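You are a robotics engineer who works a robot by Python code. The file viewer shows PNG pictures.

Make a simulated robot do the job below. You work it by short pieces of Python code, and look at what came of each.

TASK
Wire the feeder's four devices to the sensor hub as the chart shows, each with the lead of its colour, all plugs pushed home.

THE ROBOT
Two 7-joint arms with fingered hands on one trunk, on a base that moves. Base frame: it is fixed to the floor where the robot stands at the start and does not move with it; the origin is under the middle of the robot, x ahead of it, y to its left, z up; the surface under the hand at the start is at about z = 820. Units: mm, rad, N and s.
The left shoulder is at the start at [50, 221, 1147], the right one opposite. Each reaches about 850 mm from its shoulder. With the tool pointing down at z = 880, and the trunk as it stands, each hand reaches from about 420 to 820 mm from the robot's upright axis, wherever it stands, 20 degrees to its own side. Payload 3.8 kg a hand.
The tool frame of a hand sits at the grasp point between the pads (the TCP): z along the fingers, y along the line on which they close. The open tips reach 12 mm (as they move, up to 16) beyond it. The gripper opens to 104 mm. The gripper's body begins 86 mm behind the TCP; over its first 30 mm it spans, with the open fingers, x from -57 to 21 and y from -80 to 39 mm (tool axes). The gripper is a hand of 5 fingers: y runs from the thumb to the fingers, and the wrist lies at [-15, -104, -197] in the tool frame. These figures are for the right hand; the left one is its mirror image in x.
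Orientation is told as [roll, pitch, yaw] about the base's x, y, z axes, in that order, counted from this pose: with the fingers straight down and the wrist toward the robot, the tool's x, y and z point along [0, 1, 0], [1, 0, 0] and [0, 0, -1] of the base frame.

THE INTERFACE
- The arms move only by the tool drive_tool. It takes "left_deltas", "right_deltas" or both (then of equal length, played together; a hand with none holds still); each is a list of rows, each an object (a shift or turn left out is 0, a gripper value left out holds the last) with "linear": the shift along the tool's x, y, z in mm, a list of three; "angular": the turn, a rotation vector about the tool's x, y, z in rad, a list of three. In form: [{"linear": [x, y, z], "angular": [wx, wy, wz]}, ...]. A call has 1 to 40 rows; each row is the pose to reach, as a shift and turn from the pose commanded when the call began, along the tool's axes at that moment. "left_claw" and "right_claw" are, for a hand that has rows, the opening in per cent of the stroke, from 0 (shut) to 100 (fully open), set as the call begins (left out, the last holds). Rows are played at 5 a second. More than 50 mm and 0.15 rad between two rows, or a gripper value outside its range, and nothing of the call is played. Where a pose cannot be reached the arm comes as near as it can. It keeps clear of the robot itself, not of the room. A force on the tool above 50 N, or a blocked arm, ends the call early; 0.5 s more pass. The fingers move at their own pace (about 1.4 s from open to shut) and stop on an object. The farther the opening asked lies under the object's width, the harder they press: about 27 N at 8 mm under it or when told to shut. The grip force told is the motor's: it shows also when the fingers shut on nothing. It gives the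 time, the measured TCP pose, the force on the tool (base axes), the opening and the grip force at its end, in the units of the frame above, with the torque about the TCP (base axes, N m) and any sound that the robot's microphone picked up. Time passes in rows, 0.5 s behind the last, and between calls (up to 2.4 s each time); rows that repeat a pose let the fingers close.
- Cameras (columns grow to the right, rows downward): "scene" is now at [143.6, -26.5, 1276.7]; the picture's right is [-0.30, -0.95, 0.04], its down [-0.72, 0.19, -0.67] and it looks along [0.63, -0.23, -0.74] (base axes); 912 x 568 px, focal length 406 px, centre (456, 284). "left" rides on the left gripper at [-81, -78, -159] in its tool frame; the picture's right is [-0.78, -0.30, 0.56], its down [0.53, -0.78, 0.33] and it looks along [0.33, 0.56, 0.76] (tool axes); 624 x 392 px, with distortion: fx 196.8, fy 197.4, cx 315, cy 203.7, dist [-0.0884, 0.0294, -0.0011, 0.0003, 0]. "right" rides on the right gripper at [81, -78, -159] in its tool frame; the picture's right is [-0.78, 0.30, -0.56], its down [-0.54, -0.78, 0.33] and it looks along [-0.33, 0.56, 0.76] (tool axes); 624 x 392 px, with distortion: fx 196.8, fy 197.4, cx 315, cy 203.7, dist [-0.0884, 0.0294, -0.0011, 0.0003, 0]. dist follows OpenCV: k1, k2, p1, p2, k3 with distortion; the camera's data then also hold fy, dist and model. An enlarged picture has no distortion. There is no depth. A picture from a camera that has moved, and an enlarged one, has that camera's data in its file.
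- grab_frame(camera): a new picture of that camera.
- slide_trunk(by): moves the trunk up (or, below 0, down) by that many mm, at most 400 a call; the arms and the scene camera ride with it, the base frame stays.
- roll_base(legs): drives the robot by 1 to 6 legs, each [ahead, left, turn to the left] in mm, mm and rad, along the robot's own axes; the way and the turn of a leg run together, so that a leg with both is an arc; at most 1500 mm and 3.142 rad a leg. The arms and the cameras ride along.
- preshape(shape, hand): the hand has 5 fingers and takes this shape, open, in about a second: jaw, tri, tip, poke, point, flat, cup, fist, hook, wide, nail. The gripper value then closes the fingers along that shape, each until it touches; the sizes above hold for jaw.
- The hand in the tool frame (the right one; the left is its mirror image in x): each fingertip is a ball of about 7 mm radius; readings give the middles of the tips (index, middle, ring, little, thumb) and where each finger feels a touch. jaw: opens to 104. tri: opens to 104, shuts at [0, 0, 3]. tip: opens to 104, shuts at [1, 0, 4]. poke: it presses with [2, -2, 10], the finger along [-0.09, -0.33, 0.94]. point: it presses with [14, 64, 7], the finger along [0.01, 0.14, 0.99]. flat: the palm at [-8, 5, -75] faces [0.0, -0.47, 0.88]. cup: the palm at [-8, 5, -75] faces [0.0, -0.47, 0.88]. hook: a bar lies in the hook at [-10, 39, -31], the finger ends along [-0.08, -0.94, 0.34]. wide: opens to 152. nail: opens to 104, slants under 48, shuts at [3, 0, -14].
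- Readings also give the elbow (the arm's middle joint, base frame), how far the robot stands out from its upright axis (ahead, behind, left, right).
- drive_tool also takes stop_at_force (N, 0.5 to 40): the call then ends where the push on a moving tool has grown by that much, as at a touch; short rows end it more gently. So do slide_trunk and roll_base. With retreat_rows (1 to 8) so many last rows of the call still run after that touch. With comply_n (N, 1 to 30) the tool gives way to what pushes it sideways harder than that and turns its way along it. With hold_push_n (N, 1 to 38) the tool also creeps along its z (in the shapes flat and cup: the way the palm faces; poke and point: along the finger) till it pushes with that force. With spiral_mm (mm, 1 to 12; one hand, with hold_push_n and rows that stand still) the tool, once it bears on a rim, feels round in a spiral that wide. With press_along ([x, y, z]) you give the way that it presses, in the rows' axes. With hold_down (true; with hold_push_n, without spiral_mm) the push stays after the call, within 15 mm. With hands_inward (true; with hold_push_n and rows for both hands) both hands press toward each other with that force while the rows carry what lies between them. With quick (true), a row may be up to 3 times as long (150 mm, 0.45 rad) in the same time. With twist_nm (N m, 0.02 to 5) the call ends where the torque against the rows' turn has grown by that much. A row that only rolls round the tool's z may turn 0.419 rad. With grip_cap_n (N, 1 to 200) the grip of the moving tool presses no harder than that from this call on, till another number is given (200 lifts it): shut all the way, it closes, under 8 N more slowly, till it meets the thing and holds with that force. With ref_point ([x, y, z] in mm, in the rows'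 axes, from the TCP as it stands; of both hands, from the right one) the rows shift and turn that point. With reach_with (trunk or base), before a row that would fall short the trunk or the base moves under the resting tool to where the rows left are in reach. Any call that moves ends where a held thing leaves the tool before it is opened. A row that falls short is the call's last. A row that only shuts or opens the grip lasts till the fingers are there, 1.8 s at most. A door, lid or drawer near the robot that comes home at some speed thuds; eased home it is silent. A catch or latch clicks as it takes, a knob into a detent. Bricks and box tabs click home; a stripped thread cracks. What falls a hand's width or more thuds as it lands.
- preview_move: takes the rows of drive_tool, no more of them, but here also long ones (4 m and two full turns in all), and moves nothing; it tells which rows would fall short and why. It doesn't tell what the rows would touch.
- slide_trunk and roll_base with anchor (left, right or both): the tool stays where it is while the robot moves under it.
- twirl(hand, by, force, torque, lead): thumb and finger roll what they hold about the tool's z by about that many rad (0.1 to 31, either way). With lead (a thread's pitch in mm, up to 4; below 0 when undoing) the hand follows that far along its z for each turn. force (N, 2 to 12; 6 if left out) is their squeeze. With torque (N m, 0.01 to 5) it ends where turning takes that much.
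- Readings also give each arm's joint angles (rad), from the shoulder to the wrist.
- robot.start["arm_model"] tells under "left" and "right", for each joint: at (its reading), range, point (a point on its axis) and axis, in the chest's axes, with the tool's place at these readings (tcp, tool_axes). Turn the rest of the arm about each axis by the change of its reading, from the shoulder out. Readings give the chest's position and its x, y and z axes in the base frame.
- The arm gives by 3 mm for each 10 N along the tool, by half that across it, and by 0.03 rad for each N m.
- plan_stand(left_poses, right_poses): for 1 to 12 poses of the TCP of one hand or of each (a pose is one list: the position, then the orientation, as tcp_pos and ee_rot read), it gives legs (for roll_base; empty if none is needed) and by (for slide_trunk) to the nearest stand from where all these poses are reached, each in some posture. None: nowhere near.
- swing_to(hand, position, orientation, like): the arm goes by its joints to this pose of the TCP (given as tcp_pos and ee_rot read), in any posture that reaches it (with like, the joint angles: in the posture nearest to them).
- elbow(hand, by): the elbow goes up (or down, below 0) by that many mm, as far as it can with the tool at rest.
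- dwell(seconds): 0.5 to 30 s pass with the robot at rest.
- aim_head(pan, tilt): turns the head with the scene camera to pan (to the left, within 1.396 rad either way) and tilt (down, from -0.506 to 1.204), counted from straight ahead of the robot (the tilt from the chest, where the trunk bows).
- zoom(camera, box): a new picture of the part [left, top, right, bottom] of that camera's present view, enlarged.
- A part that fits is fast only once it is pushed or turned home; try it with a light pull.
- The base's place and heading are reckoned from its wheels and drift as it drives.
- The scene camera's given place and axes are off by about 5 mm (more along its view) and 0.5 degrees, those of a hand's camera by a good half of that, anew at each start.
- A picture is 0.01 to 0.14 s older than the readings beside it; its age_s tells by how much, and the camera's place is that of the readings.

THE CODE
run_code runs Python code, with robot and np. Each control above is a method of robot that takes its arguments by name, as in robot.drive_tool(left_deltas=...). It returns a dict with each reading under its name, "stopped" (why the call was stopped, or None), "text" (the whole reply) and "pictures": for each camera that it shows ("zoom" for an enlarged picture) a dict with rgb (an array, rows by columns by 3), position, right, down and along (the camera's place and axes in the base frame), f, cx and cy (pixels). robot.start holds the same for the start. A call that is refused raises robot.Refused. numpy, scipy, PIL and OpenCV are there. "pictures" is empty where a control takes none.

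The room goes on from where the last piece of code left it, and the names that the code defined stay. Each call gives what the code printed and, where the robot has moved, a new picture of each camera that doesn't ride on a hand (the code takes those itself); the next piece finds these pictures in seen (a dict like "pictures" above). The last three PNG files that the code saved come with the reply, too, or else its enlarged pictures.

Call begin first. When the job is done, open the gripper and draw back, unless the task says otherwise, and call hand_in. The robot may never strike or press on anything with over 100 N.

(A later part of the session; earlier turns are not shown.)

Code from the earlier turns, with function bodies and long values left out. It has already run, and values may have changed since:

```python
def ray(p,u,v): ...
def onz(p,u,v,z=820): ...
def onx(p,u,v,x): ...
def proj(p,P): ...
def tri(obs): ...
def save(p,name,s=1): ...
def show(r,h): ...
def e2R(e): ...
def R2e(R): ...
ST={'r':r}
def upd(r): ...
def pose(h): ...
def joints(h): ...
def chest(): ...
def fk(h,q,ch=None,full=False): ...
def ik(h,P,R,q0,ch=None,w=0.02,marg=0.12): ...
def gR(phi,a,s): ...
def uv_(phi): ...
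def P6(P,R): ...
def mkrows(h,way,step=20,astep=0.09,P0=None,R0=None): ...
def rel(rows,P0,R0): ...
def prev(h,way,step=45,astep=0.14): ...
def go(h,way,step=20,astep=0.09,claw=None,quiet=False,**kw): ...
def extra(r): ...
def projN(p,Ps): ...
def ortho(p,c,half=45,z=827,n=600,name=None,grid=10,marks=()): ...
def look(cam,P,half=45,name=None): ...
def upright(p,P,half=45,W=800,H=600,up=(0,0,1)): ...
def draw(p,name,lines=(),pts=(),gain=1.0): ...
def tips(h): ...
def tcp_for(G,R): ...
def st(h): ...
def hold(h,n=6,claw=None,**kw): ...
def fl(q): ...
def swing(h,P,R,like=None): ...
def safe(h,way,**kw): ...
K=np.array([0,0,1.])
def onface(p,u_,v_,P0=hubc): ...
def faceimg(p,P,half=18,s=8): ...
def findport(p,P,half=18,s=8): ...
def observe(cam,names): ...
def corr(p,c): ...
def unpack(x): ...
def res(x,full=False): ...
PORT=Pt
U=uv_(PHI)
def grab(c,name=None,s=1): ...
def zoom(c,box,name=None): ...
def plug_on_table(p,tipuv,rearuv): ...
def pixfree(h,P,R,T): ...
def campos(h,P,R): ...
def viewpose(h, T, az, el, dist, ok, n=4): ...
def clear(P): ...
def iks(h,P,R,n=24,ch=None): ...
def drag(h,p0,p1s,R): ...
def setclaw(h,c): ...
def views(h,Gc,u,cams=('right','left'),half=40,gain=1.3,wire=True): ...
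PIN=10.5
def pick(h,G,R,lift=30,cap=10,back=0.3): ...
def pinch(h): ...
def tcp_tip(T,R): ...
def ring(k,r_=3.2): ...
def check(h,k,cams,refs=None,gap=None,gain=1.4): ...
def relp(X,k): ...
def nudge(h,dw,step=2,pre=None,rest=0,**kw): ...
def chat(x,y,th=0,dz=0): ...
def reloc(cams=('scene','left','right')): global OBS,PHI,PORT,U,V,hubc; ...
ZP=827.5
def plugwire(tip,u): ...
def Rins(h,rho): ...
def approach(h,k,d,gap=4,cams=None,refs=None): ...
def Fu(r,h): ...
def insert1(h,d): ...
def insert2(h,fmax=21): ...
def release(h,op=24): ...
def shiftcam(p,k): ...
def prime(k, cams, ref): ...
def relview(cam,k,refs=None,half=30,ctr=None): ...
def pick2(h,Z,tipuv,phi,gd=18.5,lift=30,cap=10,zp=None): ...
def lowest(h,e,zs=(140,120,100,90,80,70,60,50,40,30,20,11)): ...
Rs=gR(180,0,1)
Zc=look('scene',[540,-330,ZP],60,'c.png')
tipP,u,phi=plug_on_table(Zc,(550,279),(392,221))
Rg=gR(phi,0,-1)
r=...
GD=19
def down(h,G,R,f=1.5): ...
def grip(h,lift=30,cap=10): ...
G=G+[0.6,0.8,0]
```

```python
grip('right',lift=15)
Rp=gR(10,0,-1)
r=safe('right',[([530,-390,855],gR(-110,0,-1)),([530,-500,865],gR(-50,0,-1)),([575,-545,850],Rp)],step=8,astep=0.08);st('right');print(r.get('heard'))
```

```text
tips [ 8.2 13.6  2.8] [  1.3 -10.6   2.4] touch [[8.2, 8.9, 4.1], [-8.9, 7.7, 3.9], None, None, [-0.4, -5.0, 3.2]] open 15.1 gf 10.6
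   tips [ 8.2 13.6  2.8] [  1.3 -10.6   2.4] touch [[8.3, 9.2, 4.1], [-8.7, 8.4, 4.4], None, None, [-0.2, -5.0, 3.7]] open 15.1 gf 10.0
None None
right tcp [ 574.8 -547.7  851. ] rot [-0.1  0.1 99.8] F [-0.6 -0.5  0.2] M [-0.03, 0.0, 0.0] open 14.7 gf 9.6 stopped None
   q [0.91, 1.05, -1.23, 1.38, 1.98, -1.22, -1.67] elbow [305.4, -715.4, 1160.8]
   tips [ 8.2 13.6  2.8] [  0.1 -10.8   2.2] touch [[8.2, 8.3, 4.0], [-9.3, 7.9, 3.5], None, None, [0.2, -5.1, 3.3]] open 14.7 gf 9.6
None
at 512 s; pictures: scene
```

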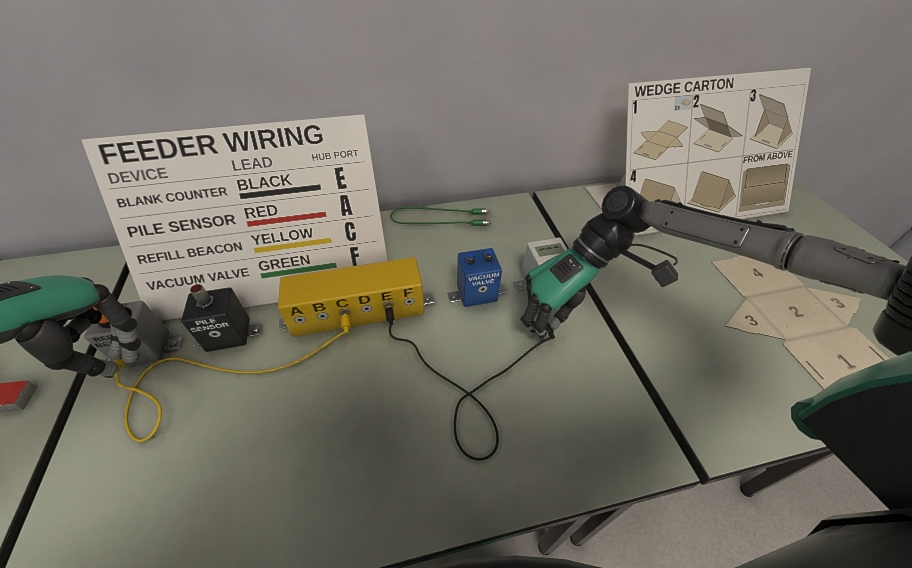

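```python
def putdown(h,op=22):
    P,R=pose(h)
    if P[2]>840: nudge(h,-K*(P[2]-839),step=4)
    nudge(h,-K*11,step=1.2,stop_at_force=1.5)
    setclaw(h,op);r=upd(robot.dwell(seconds=1));P,R=pose(h)
    r=go(h,[(P+K*35,R)],step=5);print(r.get('heard'))
putdown('right')
r=safe('right',[([530,-560,930],gR(150,0,1)),([530,-580,960],gR(60,0,1))],step=15,astep=0.12)
Zc=look('scene',[570,-545,ZP],50,'c.png')
```

```text
moved uvz [ -2.    1.1 -13.6] F uvz [ 0.6  0.9 -0.5] stopped None
   tips [ 8.2 13.6  2.8] [  0.1 -10.8   2.2] touch [[8.3, 9.3, 4.2], [-10.2, 8.0, 4.4], None, None, [0.3, -5.3, 2.8]] open 14.7 gf 9.9
   > right_touch: [[8.3, 9.3, 4.2], [-10.2, 8.0, 4.4], -, -, [0.3, -5.3, 2.8]]
moved uvz [ 1.9  1.1 -6. ] F uvz [-0.3 -0.8  2.2] stopped stopped in row 9 (right hand): the force on the tool changed by as much as was asked; the commanded pose now lies on the row's line, as far along as the tool got
   tips [ 8.3 12.5  2.5] [  0.1 -10.8   2.2] touch [[7.5, 8.4, 4.7], [-10.6, 8.0, 3.6], None, None, [-0.6, -4.8, 2.9]] open 14.7 gf 10.0
   > right_touch: [[7.5, 8.4, 4.7], [-10.6, 8.0, 3.6], -, -, [-0.6, -4.8, 2.9]]
   > stopped in row 9 (right hand): the force on the tool changed by as much as was asked; the commanded pose now lies on the row's line, as far along as the tool got
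right tcp [ 575.5 -545.2  867. ] rot [-0.3  0.2 99.8] F [-0.3 -0.1 -0.2] M [0.02, 0.01, 0.04] open 23.0 gf 0.1 stopped None
None
right tcp [ 528.1 -582.   960.5] rot [ -0.1   0.1 -29.8] F [-0.6  0.   0.9] M [-0.01, 0.01, -0.01] open 23.0 gf 0.0 stopped None
   q [0.81, 1.53, -1.15, 2.37, 0.6, -1.27, 1.58] elbow [205.0, -766.0, 1244.7]
at 525 s; pictures: scene, c.png
```

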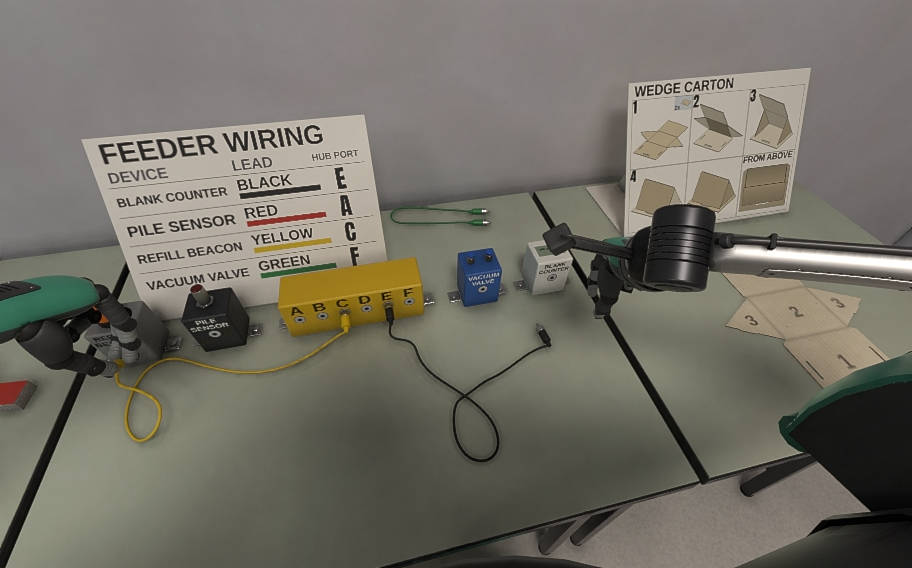

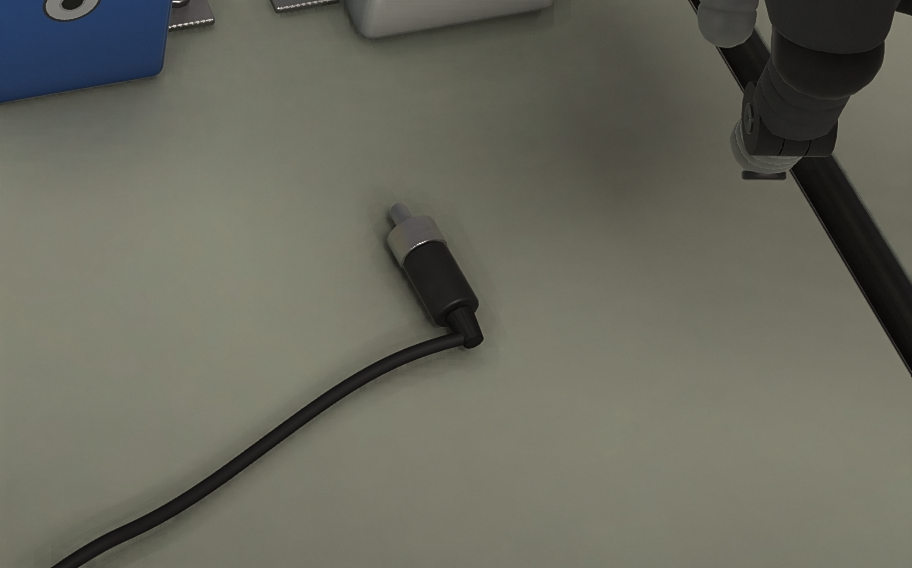

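```python
tipP,u,phi=plug_on_table(Zc,(399,213),(473,339))
G=tipP-u*(PIN+GD);Rg=gR(phi,0,1)
print(prev('left',[([620,-100,1040],gR(-20,60,1)),([690,-260,1015],gR(-20,60,1))]))
q,e,ea=ik('left',np.array([620,-60,1060.]),gR(-20,60,1),np.array([1.2,0.8,-1,1.7,1.7,-0.7,-1.7]));print(fl(q),e,fl(joints('left')))
prime('counter',('scene',),'valve')
r=safe('right',[(tcp_for(G+[0,0,70],Rg),Rg),(tcp_for(G+[0,0,18],Rg),Rg)],step=20,astep=0.12,claw=25)
Z1,Z2=views('right',G,u,('right','scene'))
```

```text
tipball [ 597.5 -540.6  827.5] len 45.9 phi 2.2
every row is in reach
left fingertips at the last pose, as now bent (base frame): [[686.0, -268.0, 1006.0], [694.0, -271.0, 1021.0], [659.0, -241.0, 1064.0], [659.0, -240.0, 1077.0], [696.0, -251.0, 1015.0]]
[0.81, 1.45, -1.01, 2.07, 2.38, -0.5, -2.37] 0.04780866268051134 [1.16, 1.51, -1.25, 2.22, 1.32, -0.85, 0.25]
prime scene [-0.2 -0.6  0.2] 0.97 ref [-0.3  0.1 -0.3] 0.96
right tcp [ 570.7 -540.2  848.5] rot [ -0.3   0.1 -87.8] F [ 0.4 -1.4  0.6] M [-0.01, 0.01, 0.03] open 25.3 gf 0.1 stopped None
   q [0.81, 0.82, -1.22, 1.75, 0.58, -1.89, 2.38] elbow [329.6, -668.1, 1114.6]
at 528 s; pictures: scene, a.png, b.png
```

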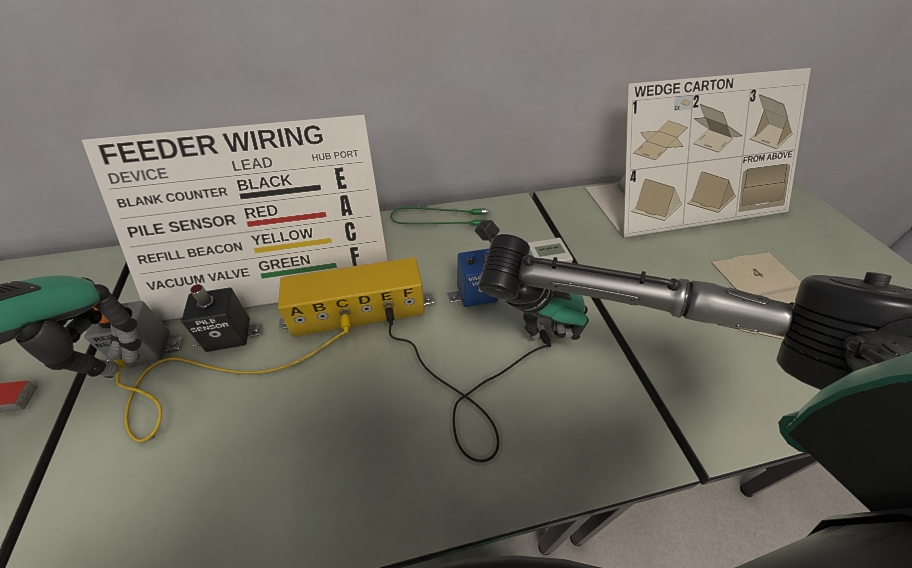

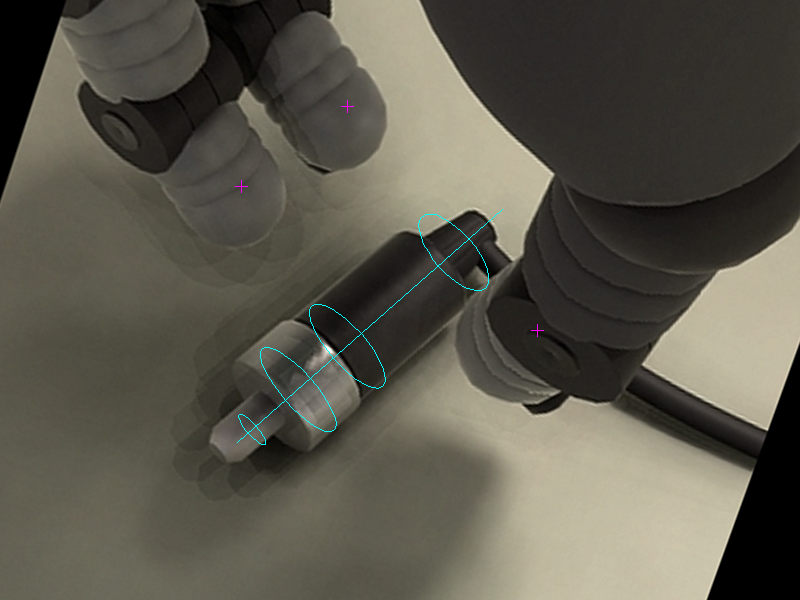

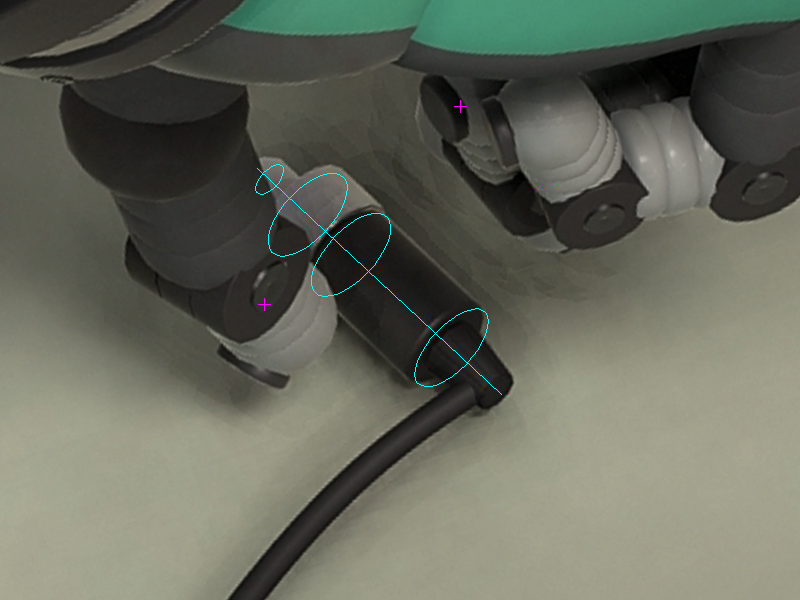

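```python
G=onz(Z1,231,443,ZP)+u*(2.5-PIN-19.0)
ok=down('right',G,Rg);print(ok)
if pose('right')[0][2]<834.5: grip('right',lift=30)
Z1,Z2=views('right',pinch('right'),u,('right','scene'))
safe('left',[([620,-100,1040],gR(-20,60,1)),([690,-260,1015],gR(-20,60,1))],step=25,astep=0.12)
prime('counter',('left',),'valve')
```

```text
G [ 573.7 -542.1  827.5] delta [  3.   -1.9 -17.8]
right tcp [ 574.8 -541.8  832.2] rot [  0.3   0.  -87.8] F [-1.   0.   0.8] M [0.04, 0.0, -0.02] open 25.3 gf 0.0 stopped stopped in row 14 (right hand): the force on the tool changed by as much as was asked; the commanded pose now lies on the row's line, as far along as the tool got
   tips [ 9.3 20.2  3.9] [  0.1 -21.3   2.5] touch [None, None, None, None, [3.4, -23.2, 12.4]] open 25.3 gf 0.0
   off [1.1 0.3 1.5]
True
   tips [ 8.6 10.7  4. ] [  0.3 -12.9   2.9] touch [[10.1, 6.6, 3.0], [-7.7, 6.4, 4.5], None, None, [-0.2, -8.0, 4.6]] open 9.1 gf 10.4
   tips [ 8.6 10.7  4. ] [  0.3 -12.9   2.9] touch [[10.3, 6.1, 4.7], [-7.9, 5.6, 5.6], None, None, [-0.5, -8.1, 3.2]] open 9.1 gf 9.8
None None
left tcp [ 689.9 -258.  1016.6] rot [  60.2    0.  -110. ] F [-0.9 -0.9  0.1] M [0.01, 0.02, 0.02] open 2.7 gf 0.1 stopped None
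   q [1.22, 0.8, -1.49, 1.81, 1.41, -0.29, -1.4] elbow [373.6, 155.8, 1179.8]
prime left [-0.8 -0.2 -0. ] 0.89 ref [-0.8 -0.  -0.6] 0.85
at 540 s; pictures: scene, a.png, b.png
```

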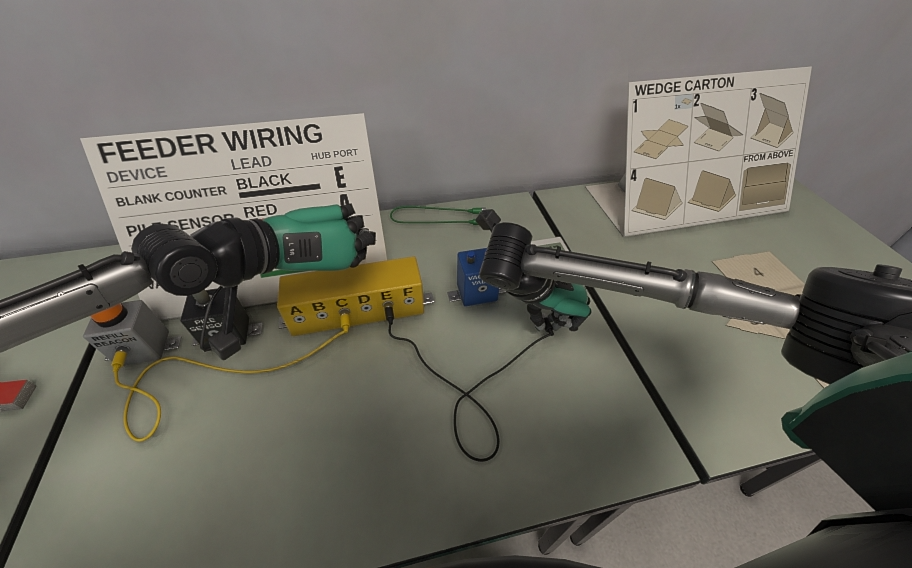

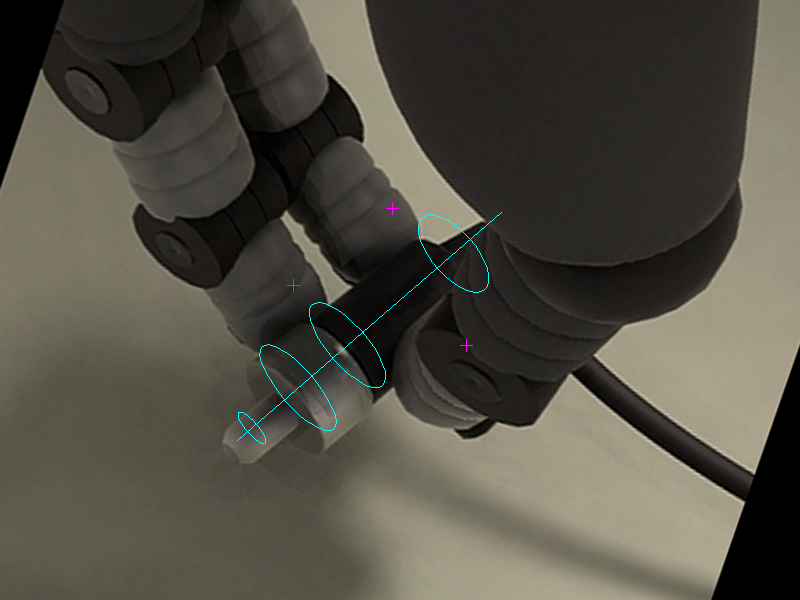

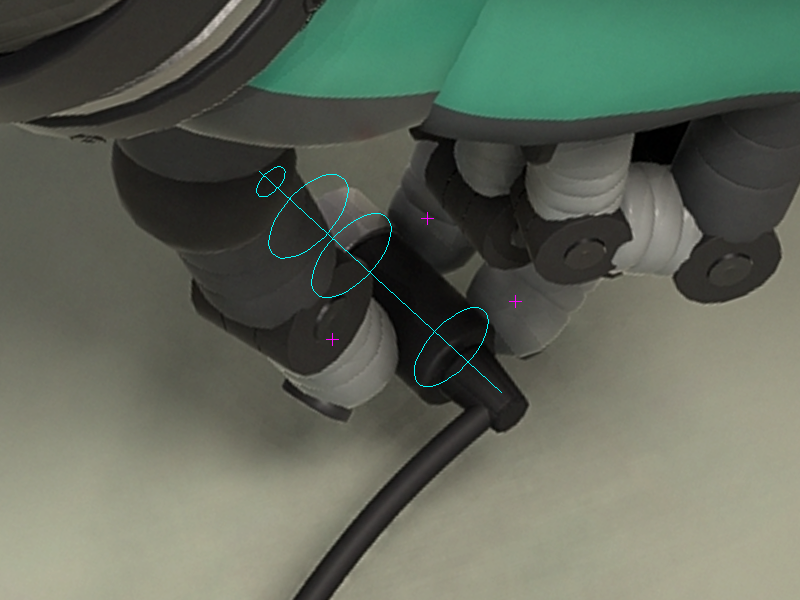

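```python
k='counter';TIPT=np.array([29.0,-1.0,6.0]);Ri=Rins('right',0)
r=safe('right',[(tcp_tip(PORT[k]-U*40+K*5,Ri),Ri),(tcp_tip(PORT[k]-U*25,Ri),Ri)],step=10,astep=0.08);st('right')
r=go('right',[(tcp_tip(PORT[k]-U*10,Ri),Ri)],step=4,stop_at_force=3)
Zs=check('right',k,('scene','left','right'),[k,'valve'])
```

```text
right tcp [ 610.  -590.7  869.2] rot [ -0.4   0.2 -93.5] F [-0.3 -0.5 -0.7] M [0.01, 0.01, -0.01] open 9.6 gf 10.3 stopped None
   q [0.87, 0.84, -1.15, 1.6, 0.62, -1.87, 2.29] elbow [336.6, -676.5, 1126.8]
   tips [ 8.6 10.7  4. ] [  0.3 -12.9   2.9] touch [[9.9, 5.7, 3.7], [-9.5, 5.4, 3.8], None, None, [0.0, -8.3, 4.0]] open 9.6 gf 10.3
right tcp [ 623.  -594.5  871.5] rot [  0.1   0.1 -94. ] F [-0.6  0.2  0.1] M [0.01, -0.03, 0.0] open 8.4 gf 10.5 stopped None
model tip rel port (u,v,z) [-11.3  -2.8   1.4]
scene ref valve 0.96 shift [-0.2 -0.7  0.2]
left ref counter 0.85 shift [-1.  -0.3  0.1]
right ref none 0 shift [0. 0. 0.]
at 544 s; pictures: scene, a.png, b.png, c.png
```

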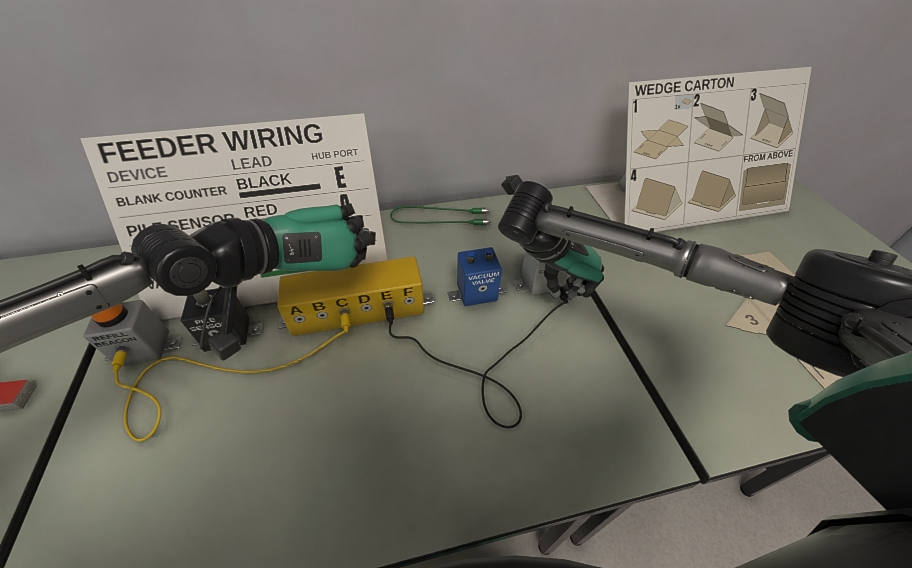

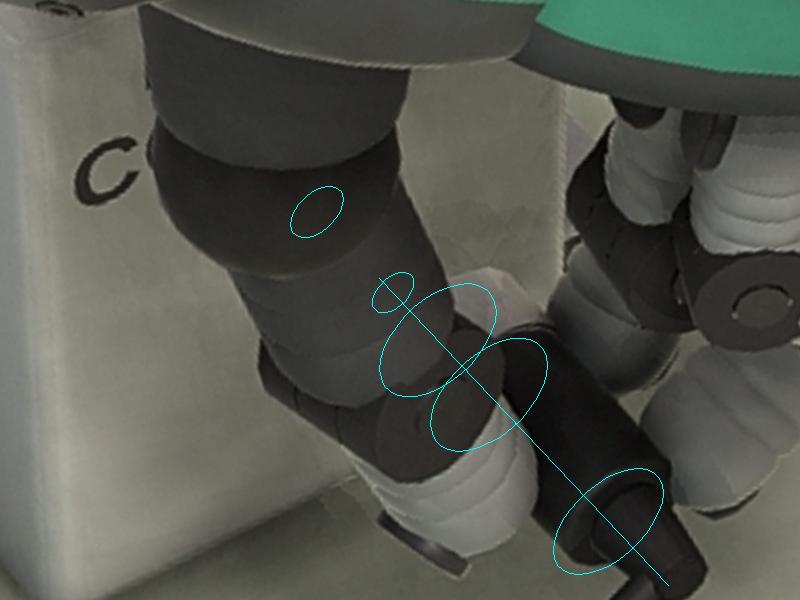

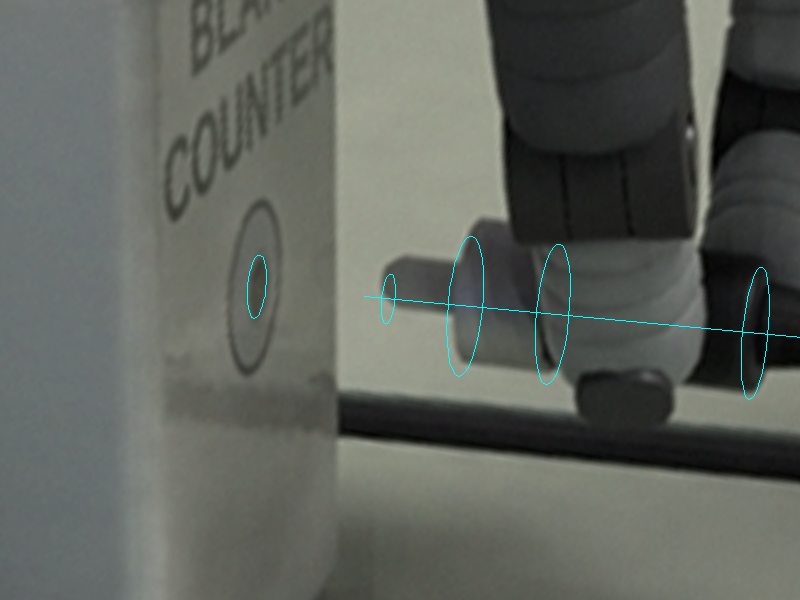

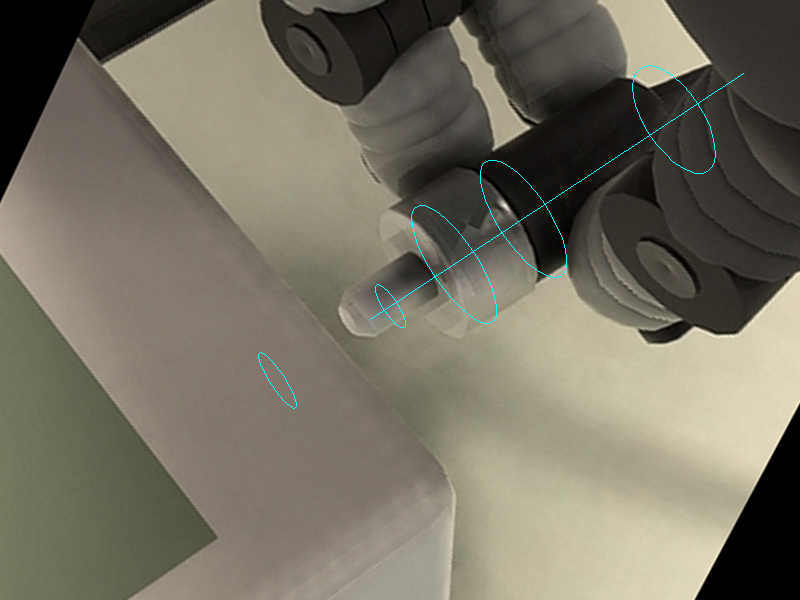

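```python
X2,e=tri([(Zs[0],620,511),(Zs[1],763,322)]);print('rear',relp(X2,k),e)
X3,e=tri([(Zs[0],508,380),(Zs[1],560,298)]);print('collar rear',relp(X3,k),e)
X,e=tri([(Zs[1],405,281),(Zs[2],364,311)]);print('tip LR',relp(X,k),e)
Zs=approach('right',k,np.array([-14.5,-2.3,0.9]),3,('scene','left'),[k,'valve'])
```

```text
rear [-51.6  -1.1   0.9] [0.2, 0.2]
collar rear [-31.   -2.1   1. ] [0.0, 0.0]
tip LR [-13.1  -2.2   0.2] [1.9, 1.9]
moved uvz [ 9.8  3.4 -1.4] F uvz [-0.1 -0.1 -0.3] stopped None
   tips [ 8.6 10.7  4. ] [  0.3 -12.9   2.9] touch [[9.3, 5.9, 4.4], [-9.5, 5.9, 5.0], None, None, [0.1, -8.0, 4.3]] open 8.4 gf 9.9
   > right_touch: [[9.3, 5.9, 4.4], [-9.5, 5.9, 5.0], -, -, [0.1, -8.0, 4.3]]
model tip rel port (u,v,z) [-1.5  0.6 -0. ]
scene ref valve 0.96 shift [-0.2 -0.6  0.2]
left ref counter 0.84 shift [-0.8 -0.3  0.2]
at 545 s; pictures: scene, a.png, b.png
```

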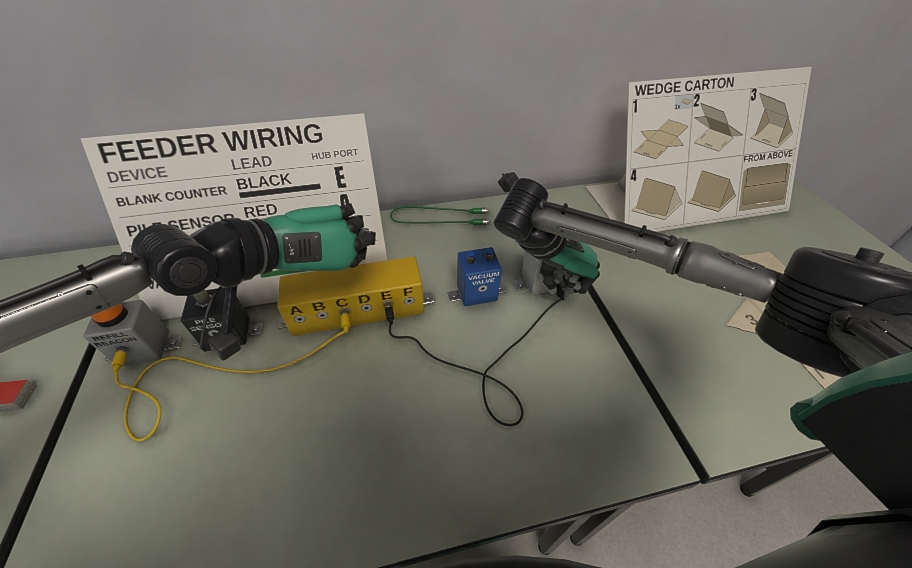

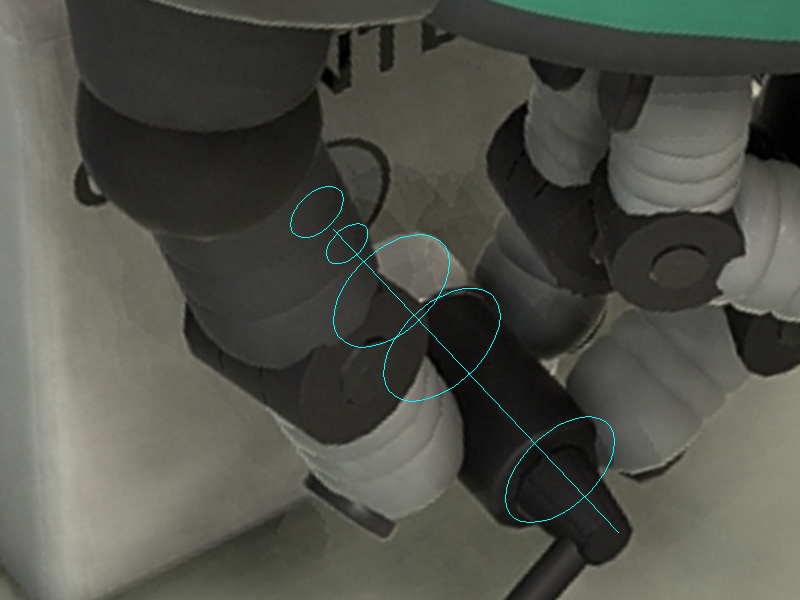

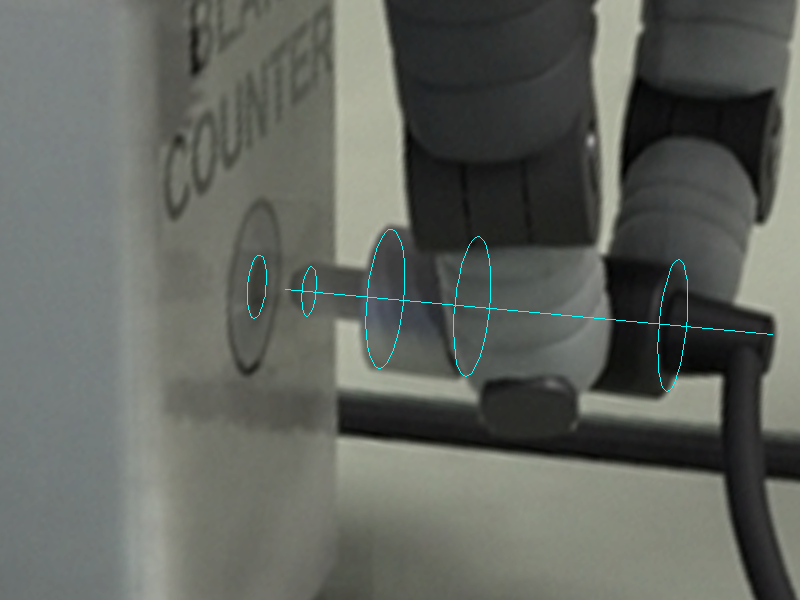

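```python
dep=insert1('right',np.array([-5.8,-0.3,0.0]))
ok=dep>3.5 and insert2('right')
Zs=check('right',k,('scene','left'),['valve'],gap=-10.5)
```

```text
moved uvz [ 9.5 -0.7 -1.7] F uvz [-6.4 -0.4  0.1] stopped None
   tips [ 8.6 10.7  4. ] [ -0.2 -12.7   2.3] touch [[8.2, 6.0, 4.3], [-9.1, 6.3, 4.9], None, None, [-0.9, -7.5, 3.9]] open 9.3 gf 9.9
   > right_touch: [[8.2, 6.0, 4.3], [-9.1, 6.3, 4.9], -, -, [-0.9, -7.5, 3.9]]
depth 6.2
moved uvz [2.4 0.8 0.8] F uvz [-11.6  -1.    0.5] stopped None
   tips [ 8.6 10.7  4. ] [ -0.2 -12.7   2.3] touch [[10.5, 5.8, 3.7], [-9.2, 5.9, 4.9], None, None, [-1.0, -7.5, 3.4]] open 7.7 gf 15.1
   > right_touch: [[10.5, 5.8, 3.7], [-9.2, 5.9, 4.9], -, -, [-1.0, -7.5, 3.4]]
moved uvz [2.7 1.6 0.9] F uvz [-12.7  -0.7   1.6] stopped None
   tips [ 8.4 11.1  3.7] [  0.  -12.    2.3] touch [[9.3, 6.7, 4.2], [-7.9, 6.2, 5.6], None, None, [-0.9, -8.6, 3.6]] open 6.8 gf 19.1
   SOUND heard snap
   > right_touch: [[9.3, 6.7, 4.2], [-7.9, 6.2, 5.6], -, -, [-0.9, -8.6, 3.6]]
   > heard: snap
heard True
model tip rel port (u,v,z) [13.   2.1 -0. ]
scene ref valve 0.96 shift [-0.4 -0.8  0.1]
left ref valve 0.92 shift [-0.4 -0.3  0.4]
at 553 s; pictures: scene, a.png, b.png
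```

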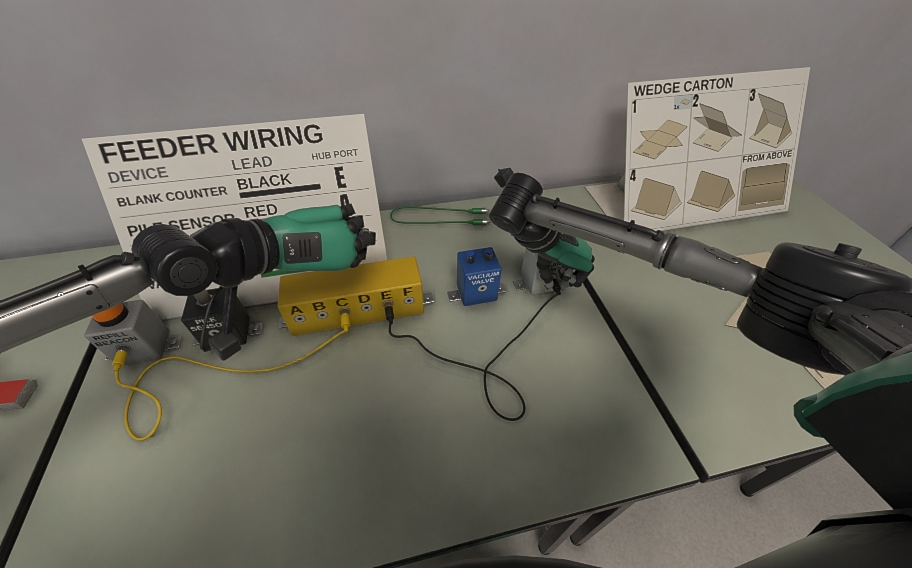

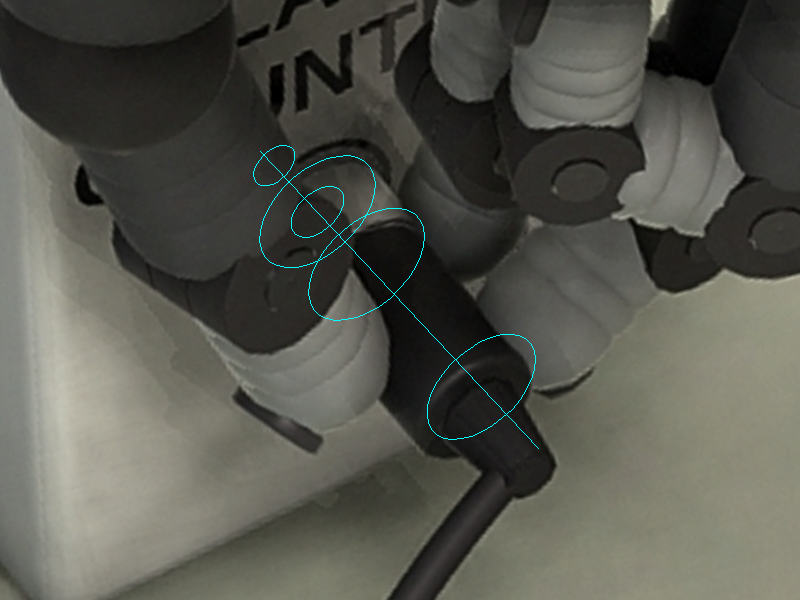

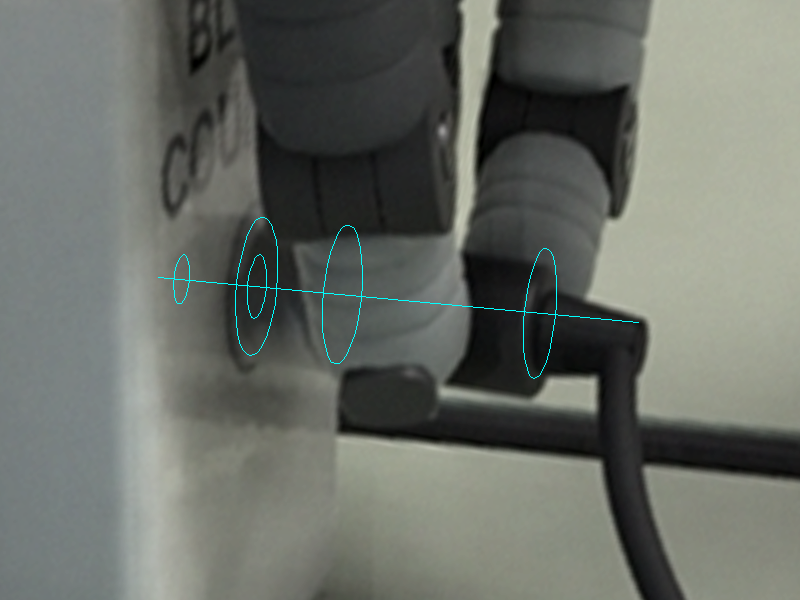

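```python
r=nudge('right',U*2.5+K*0.5,step=0.7,grip_cap_n=20,stop_at_force=10,rest=3)
release('right')
r=safe('right',[([560,-640,980],gR(40,0,1))],step=20)
for c,nm in zip(('scene','left'),'ab'):
    Z=relview(c,k,['valve']);draw(Z,nm+'.png',plugwire(PORT[k]+U*PIN,U),(),1.4)
```

```text
moved uvz [-0.6 -0.1 -0.3] F uvz [-15.5   1.3   0.3] stopped None
   tips [ 8.4 11.1  3.7] [ -0.5 -13.2   3.4] touch [[7.7, 5.6, 3.9], [-9.1, 5.0, 3.7], None, None, [-0.5, -7.9, 3.9]] open 7.0 gf 20.0
   > right_touch: [[7.7, 5.6, 3.9], [-9.1, 5.0, 3.7], -, -, [-0.5, -7.9, 3.9]]
  pull 5.0 F -7.8 None
  pull 3.9 F -0.2 None
  pull 1.0 F 1.8 None
   tips [ 9.1 19.5  4.5] [  0.1 -20.8   2.5] touch None open 25.9 gf 0.1
right tcp [ 632.2 -590.5  915.2] rot [  0.3  -0.2 -94. ] F [ 0.1  0.6 -0.5] M [0.02, -0.01, 0.01] open 25.9 gf 0.1 stopped None
right tcp [ 560.2 -639.5  980.5] rot [  0.   -0.1 -49.8] F [-0.8  0.2 -0.9] M [0.01, 0.02, -0.01] open 25.9 gf 0.0 stopped None
   q [0.86, 1.47, -1.07, 2.19, 0.71, -1.46, 1.69] elbow [220.9, -764.0, 1237.2]
scene ref valve 0.96 shift [-0.3 -0.8  0.2]
left ref valve 0.92 shift [-0.5 -0.2  0.1]
at 566 s; pictures: scene, a.png, b.png
```

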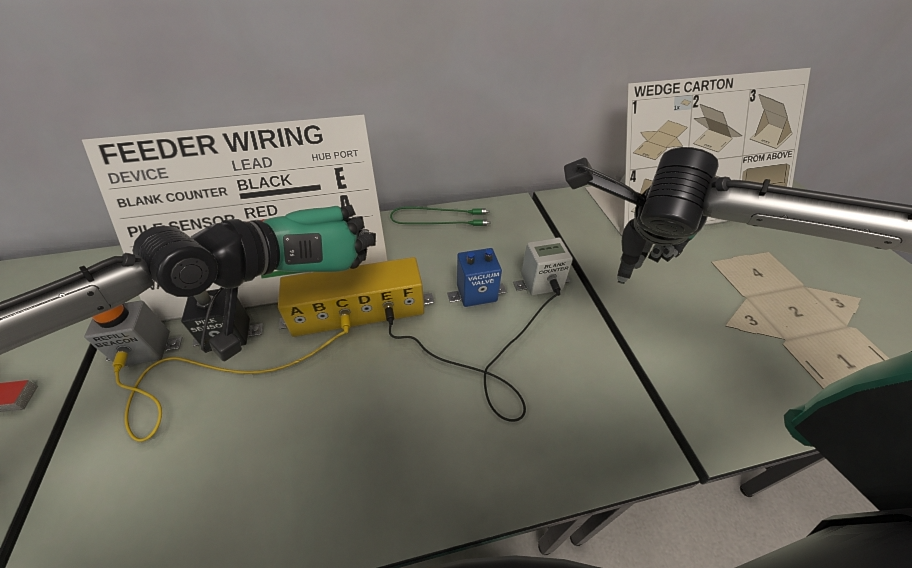

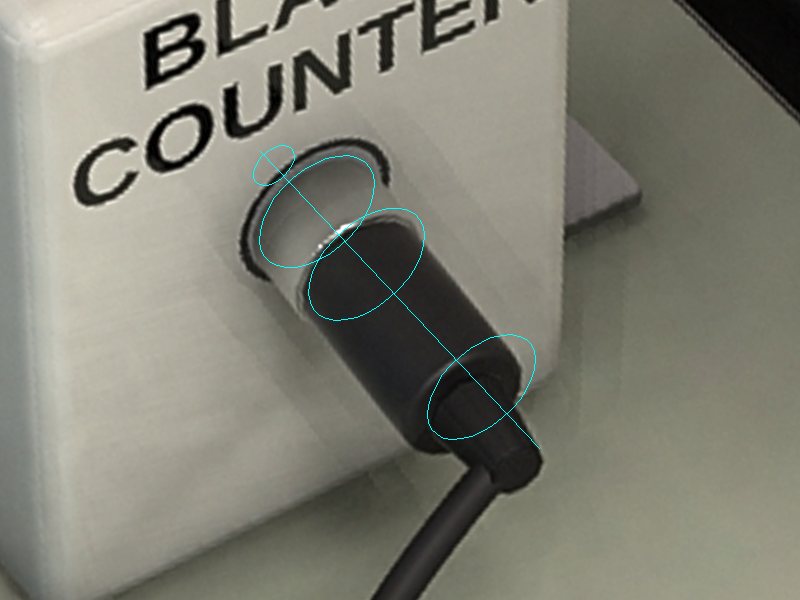

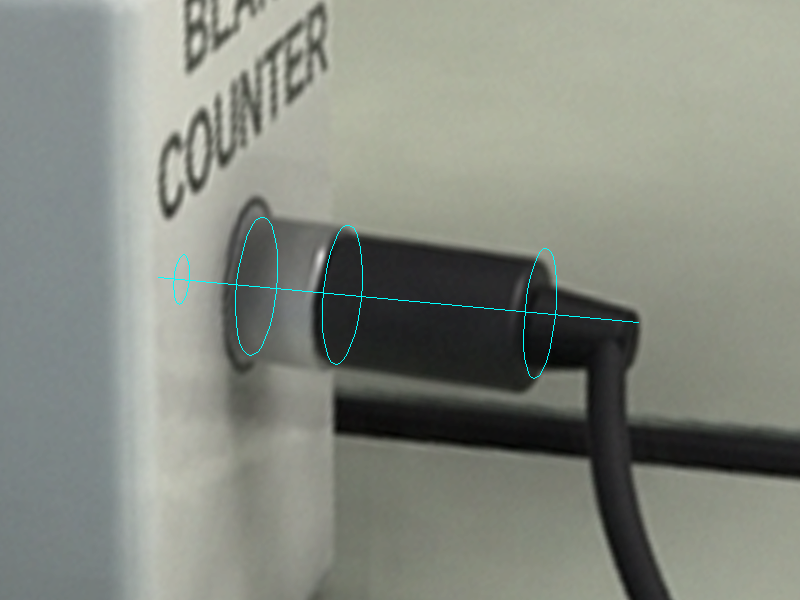

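```python
r=safe('left',[([560,-20,1080],gR(-20,50,1))],step=25)
r=safe('right',[([400,-720,1000],gR(130,0,1)),([200,-780,950],gR(-10,0,-1))],step=25,astep=0.12)
Rv=gR(-10,20,-1)
for P in ([60,-780,700],[30,-760,620]):
    print(P,prev('right',[([120,-790,850],Rv),(P,Rv)]))
```

```text
left tcp [ 562.4  -21.2 1078.6] rot [  50.2   -0.1 -110.2] F [-0.2 -0.1  0.3] M [0.02, -0.01, 0.0] open 2.7 gf 0.0 stopped None
   q [1.07, 1.67, -1.2, 2.18, 2.42, -0.68, -2.23] elbow [169.5, 258.4, 1272.6]
right tcp [ 198.9 -780.6  950. ] rot [-0.1 -0.1 79.9] F [-0.3  0.1 -0.3] M [-0.02, 0.01, 0.0] open 25.9 gf 0.1 stopped None
   q [1.31, 2.38, -1.87, 1.82, 2.26, -1.39, -2.23] elbow [-15.7, -696.1, 1314.0]
[60, -780, 700] right hand would fall short: row 6, 7 (row 6: joint 2, 7 at its end (1 is at the shoulder); short by 12.0 mm and 0.017 rad; another posture of the arm reaches the last pose; with reach_with the robot looks for a place from which the rows are in reach)
right fingertips at the last pose, as now bent (base frame): [[57.0, -759.0, 695.0], [73.0, -763.0, 701.0], [64.0, -788.0, 762.0], [73.0, -791.0, 773.0], [58.0, -801.0, 699.0]]
[30, -760, 620] right hand would fall short: row 6, 7, 8, 9 (row 6: joint 2, 7 at its end (1 is at the shoulder); short by 20.0 mm and 0.0 rad; the last pose is in reach with the trunk moved by -100.0 mm; with reach_with the robot looks for a place from which the rows are in reach)
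right fingertips at the last pose, as now bent (base frame): [[26.0, -739.0, 615.0], [43.0, -743.0, 621.0], [34.0, -768.0, 682.0], [42.0, -771.0, 693.0], [27.0, -781.0, 619.0]]
at 574 s; pictures: scene
```

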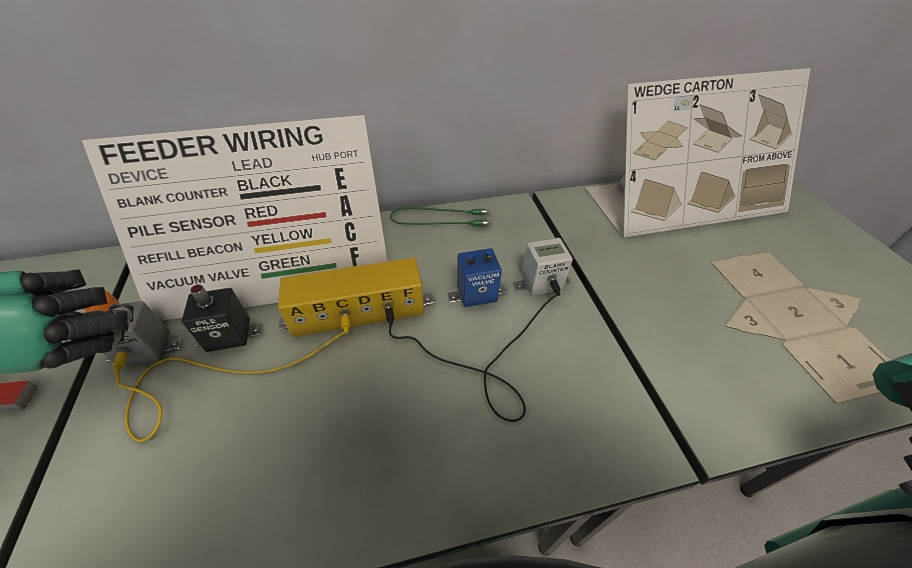

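```python
r=safe('right',[([110,-790,830],gR(-20,10,-1))],step=25,astep=0.12)
r=upd(robot.elbow(hand='right',by=-200));print(r['right_elbow'],fl(joints('right')))
Rv=gR(-20,15,-1)
way=[([20,-760,600],Rv)]
t=prev('right',way);print(t)
if t.startswith('every'): go('right',way,step=25)
Rf=grab('right','a.png',1.5);Zf=look('right',[200,-520,5],150,'b.png');print(Rf['position'])
```

```text
right tcp [ 109.1 -788.9  830.5] rot [-10.    0.1  69.9] F [-0.7 -0.4 -0.4] M [-0.05, 0.02, 0.02] open 25.9 gf 0.0 stopped None
   q [1.59, 2.52, -2.3, 1.56, 2.25, -1.21, -2.61] elbow [-54.3, -662.4, 1250.2]
[-57.8, -658.4, 1243.0] [1.61, 2.55, -2.28, 1.57, 2.22, -1.23, -2.59]
right hand would fall short: row 3, 4, 5, 6 (row 3: joint 2, 3 at its end (1 is at the shoulder); short by 7.0 mm and 0.0 rad; the last pose is in reach with the trunk moved by -100.0 mm; with reach_with the robot looks for a place from which the rows are in reach)
right fingertips at the last pose, as now bent (base frame): [[20.0, -739.0, 594.0], [36.0, -746.0, 599.0], [27.0, -771.0, 660.0], [36.0, -776.0, 670.0], [14.0, -781.0, 597.0]]
[ -16.9 -825.6  971.9]
at 577 s; pictures: scene, a.png, b.png
```

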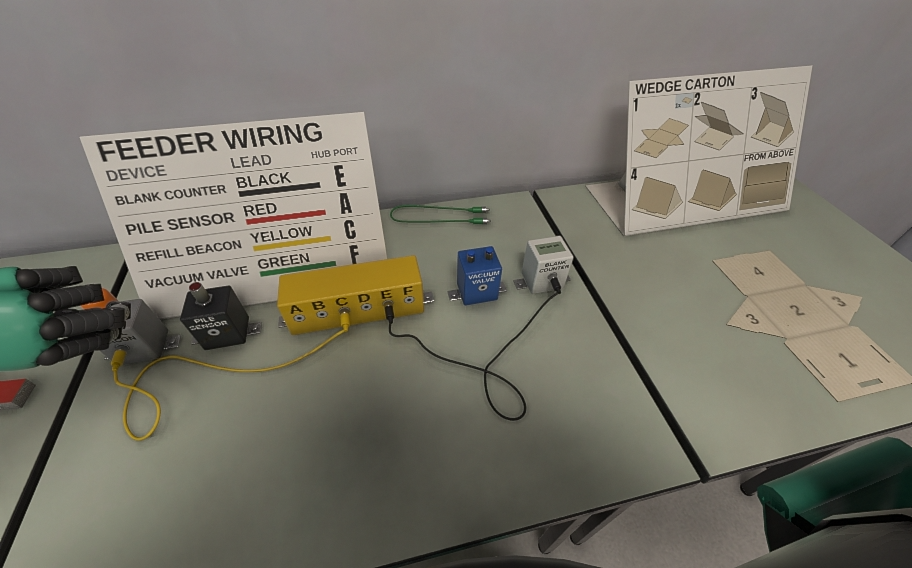

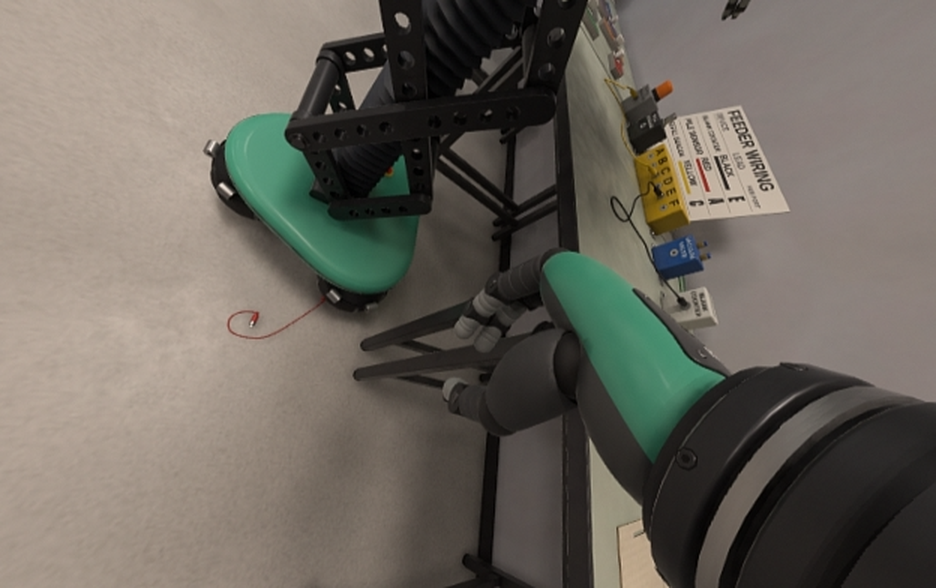

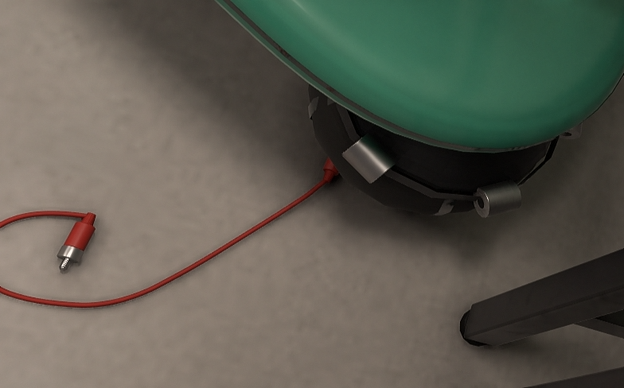

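```python
for nm,uv,z in [('plug rear',(329,175),6),('plug1',(78,238),6),('wheel low',(420,213),20),('wheel front',(560,140),100),('wheel rear',(310,95),100),('leg',(468,328),0),('base corner',(540,150),215),('base front',(624,70),215)]:
    print(nm,onz(Zf,*uv,z))
print(ST['r']['robot x, y, heading'],ST['r']['stands out'])
```

```text
plug rear [ 200.4 -500.7    6. ]
plug1 [  35.4 -607.2    6. ]
wheel low [ 284.2 -517.9   20. ]
wheel front [ 377.1 -431.4  100. ]
wheel rear [ 149.3 -468.2  100. ]
leg [ 360.1 -614.1    0. ]
base corner [ 308.8 -498.5  215. ]
base front [ 376.  -393.7  215. ]
[146.2, -257.2, 0.001] [436.0, 388.0, 581.0, 680.0]
at 577 s; pictures: none, as the robot has not moved
```

```python
r=upd(robot.roll_base(legs=[[0,120,0]]));print(r['robot x, y, heading'],r['stopped'],r.get('heard'))
Rf=grab('right','a.png',1.5);Zf=look('right',[150,-530,5],150,'b.png')
```

```text
[146.3, -130.9, 0.005] None None
at 578 s; pictures: scene, a.png, b.png
```

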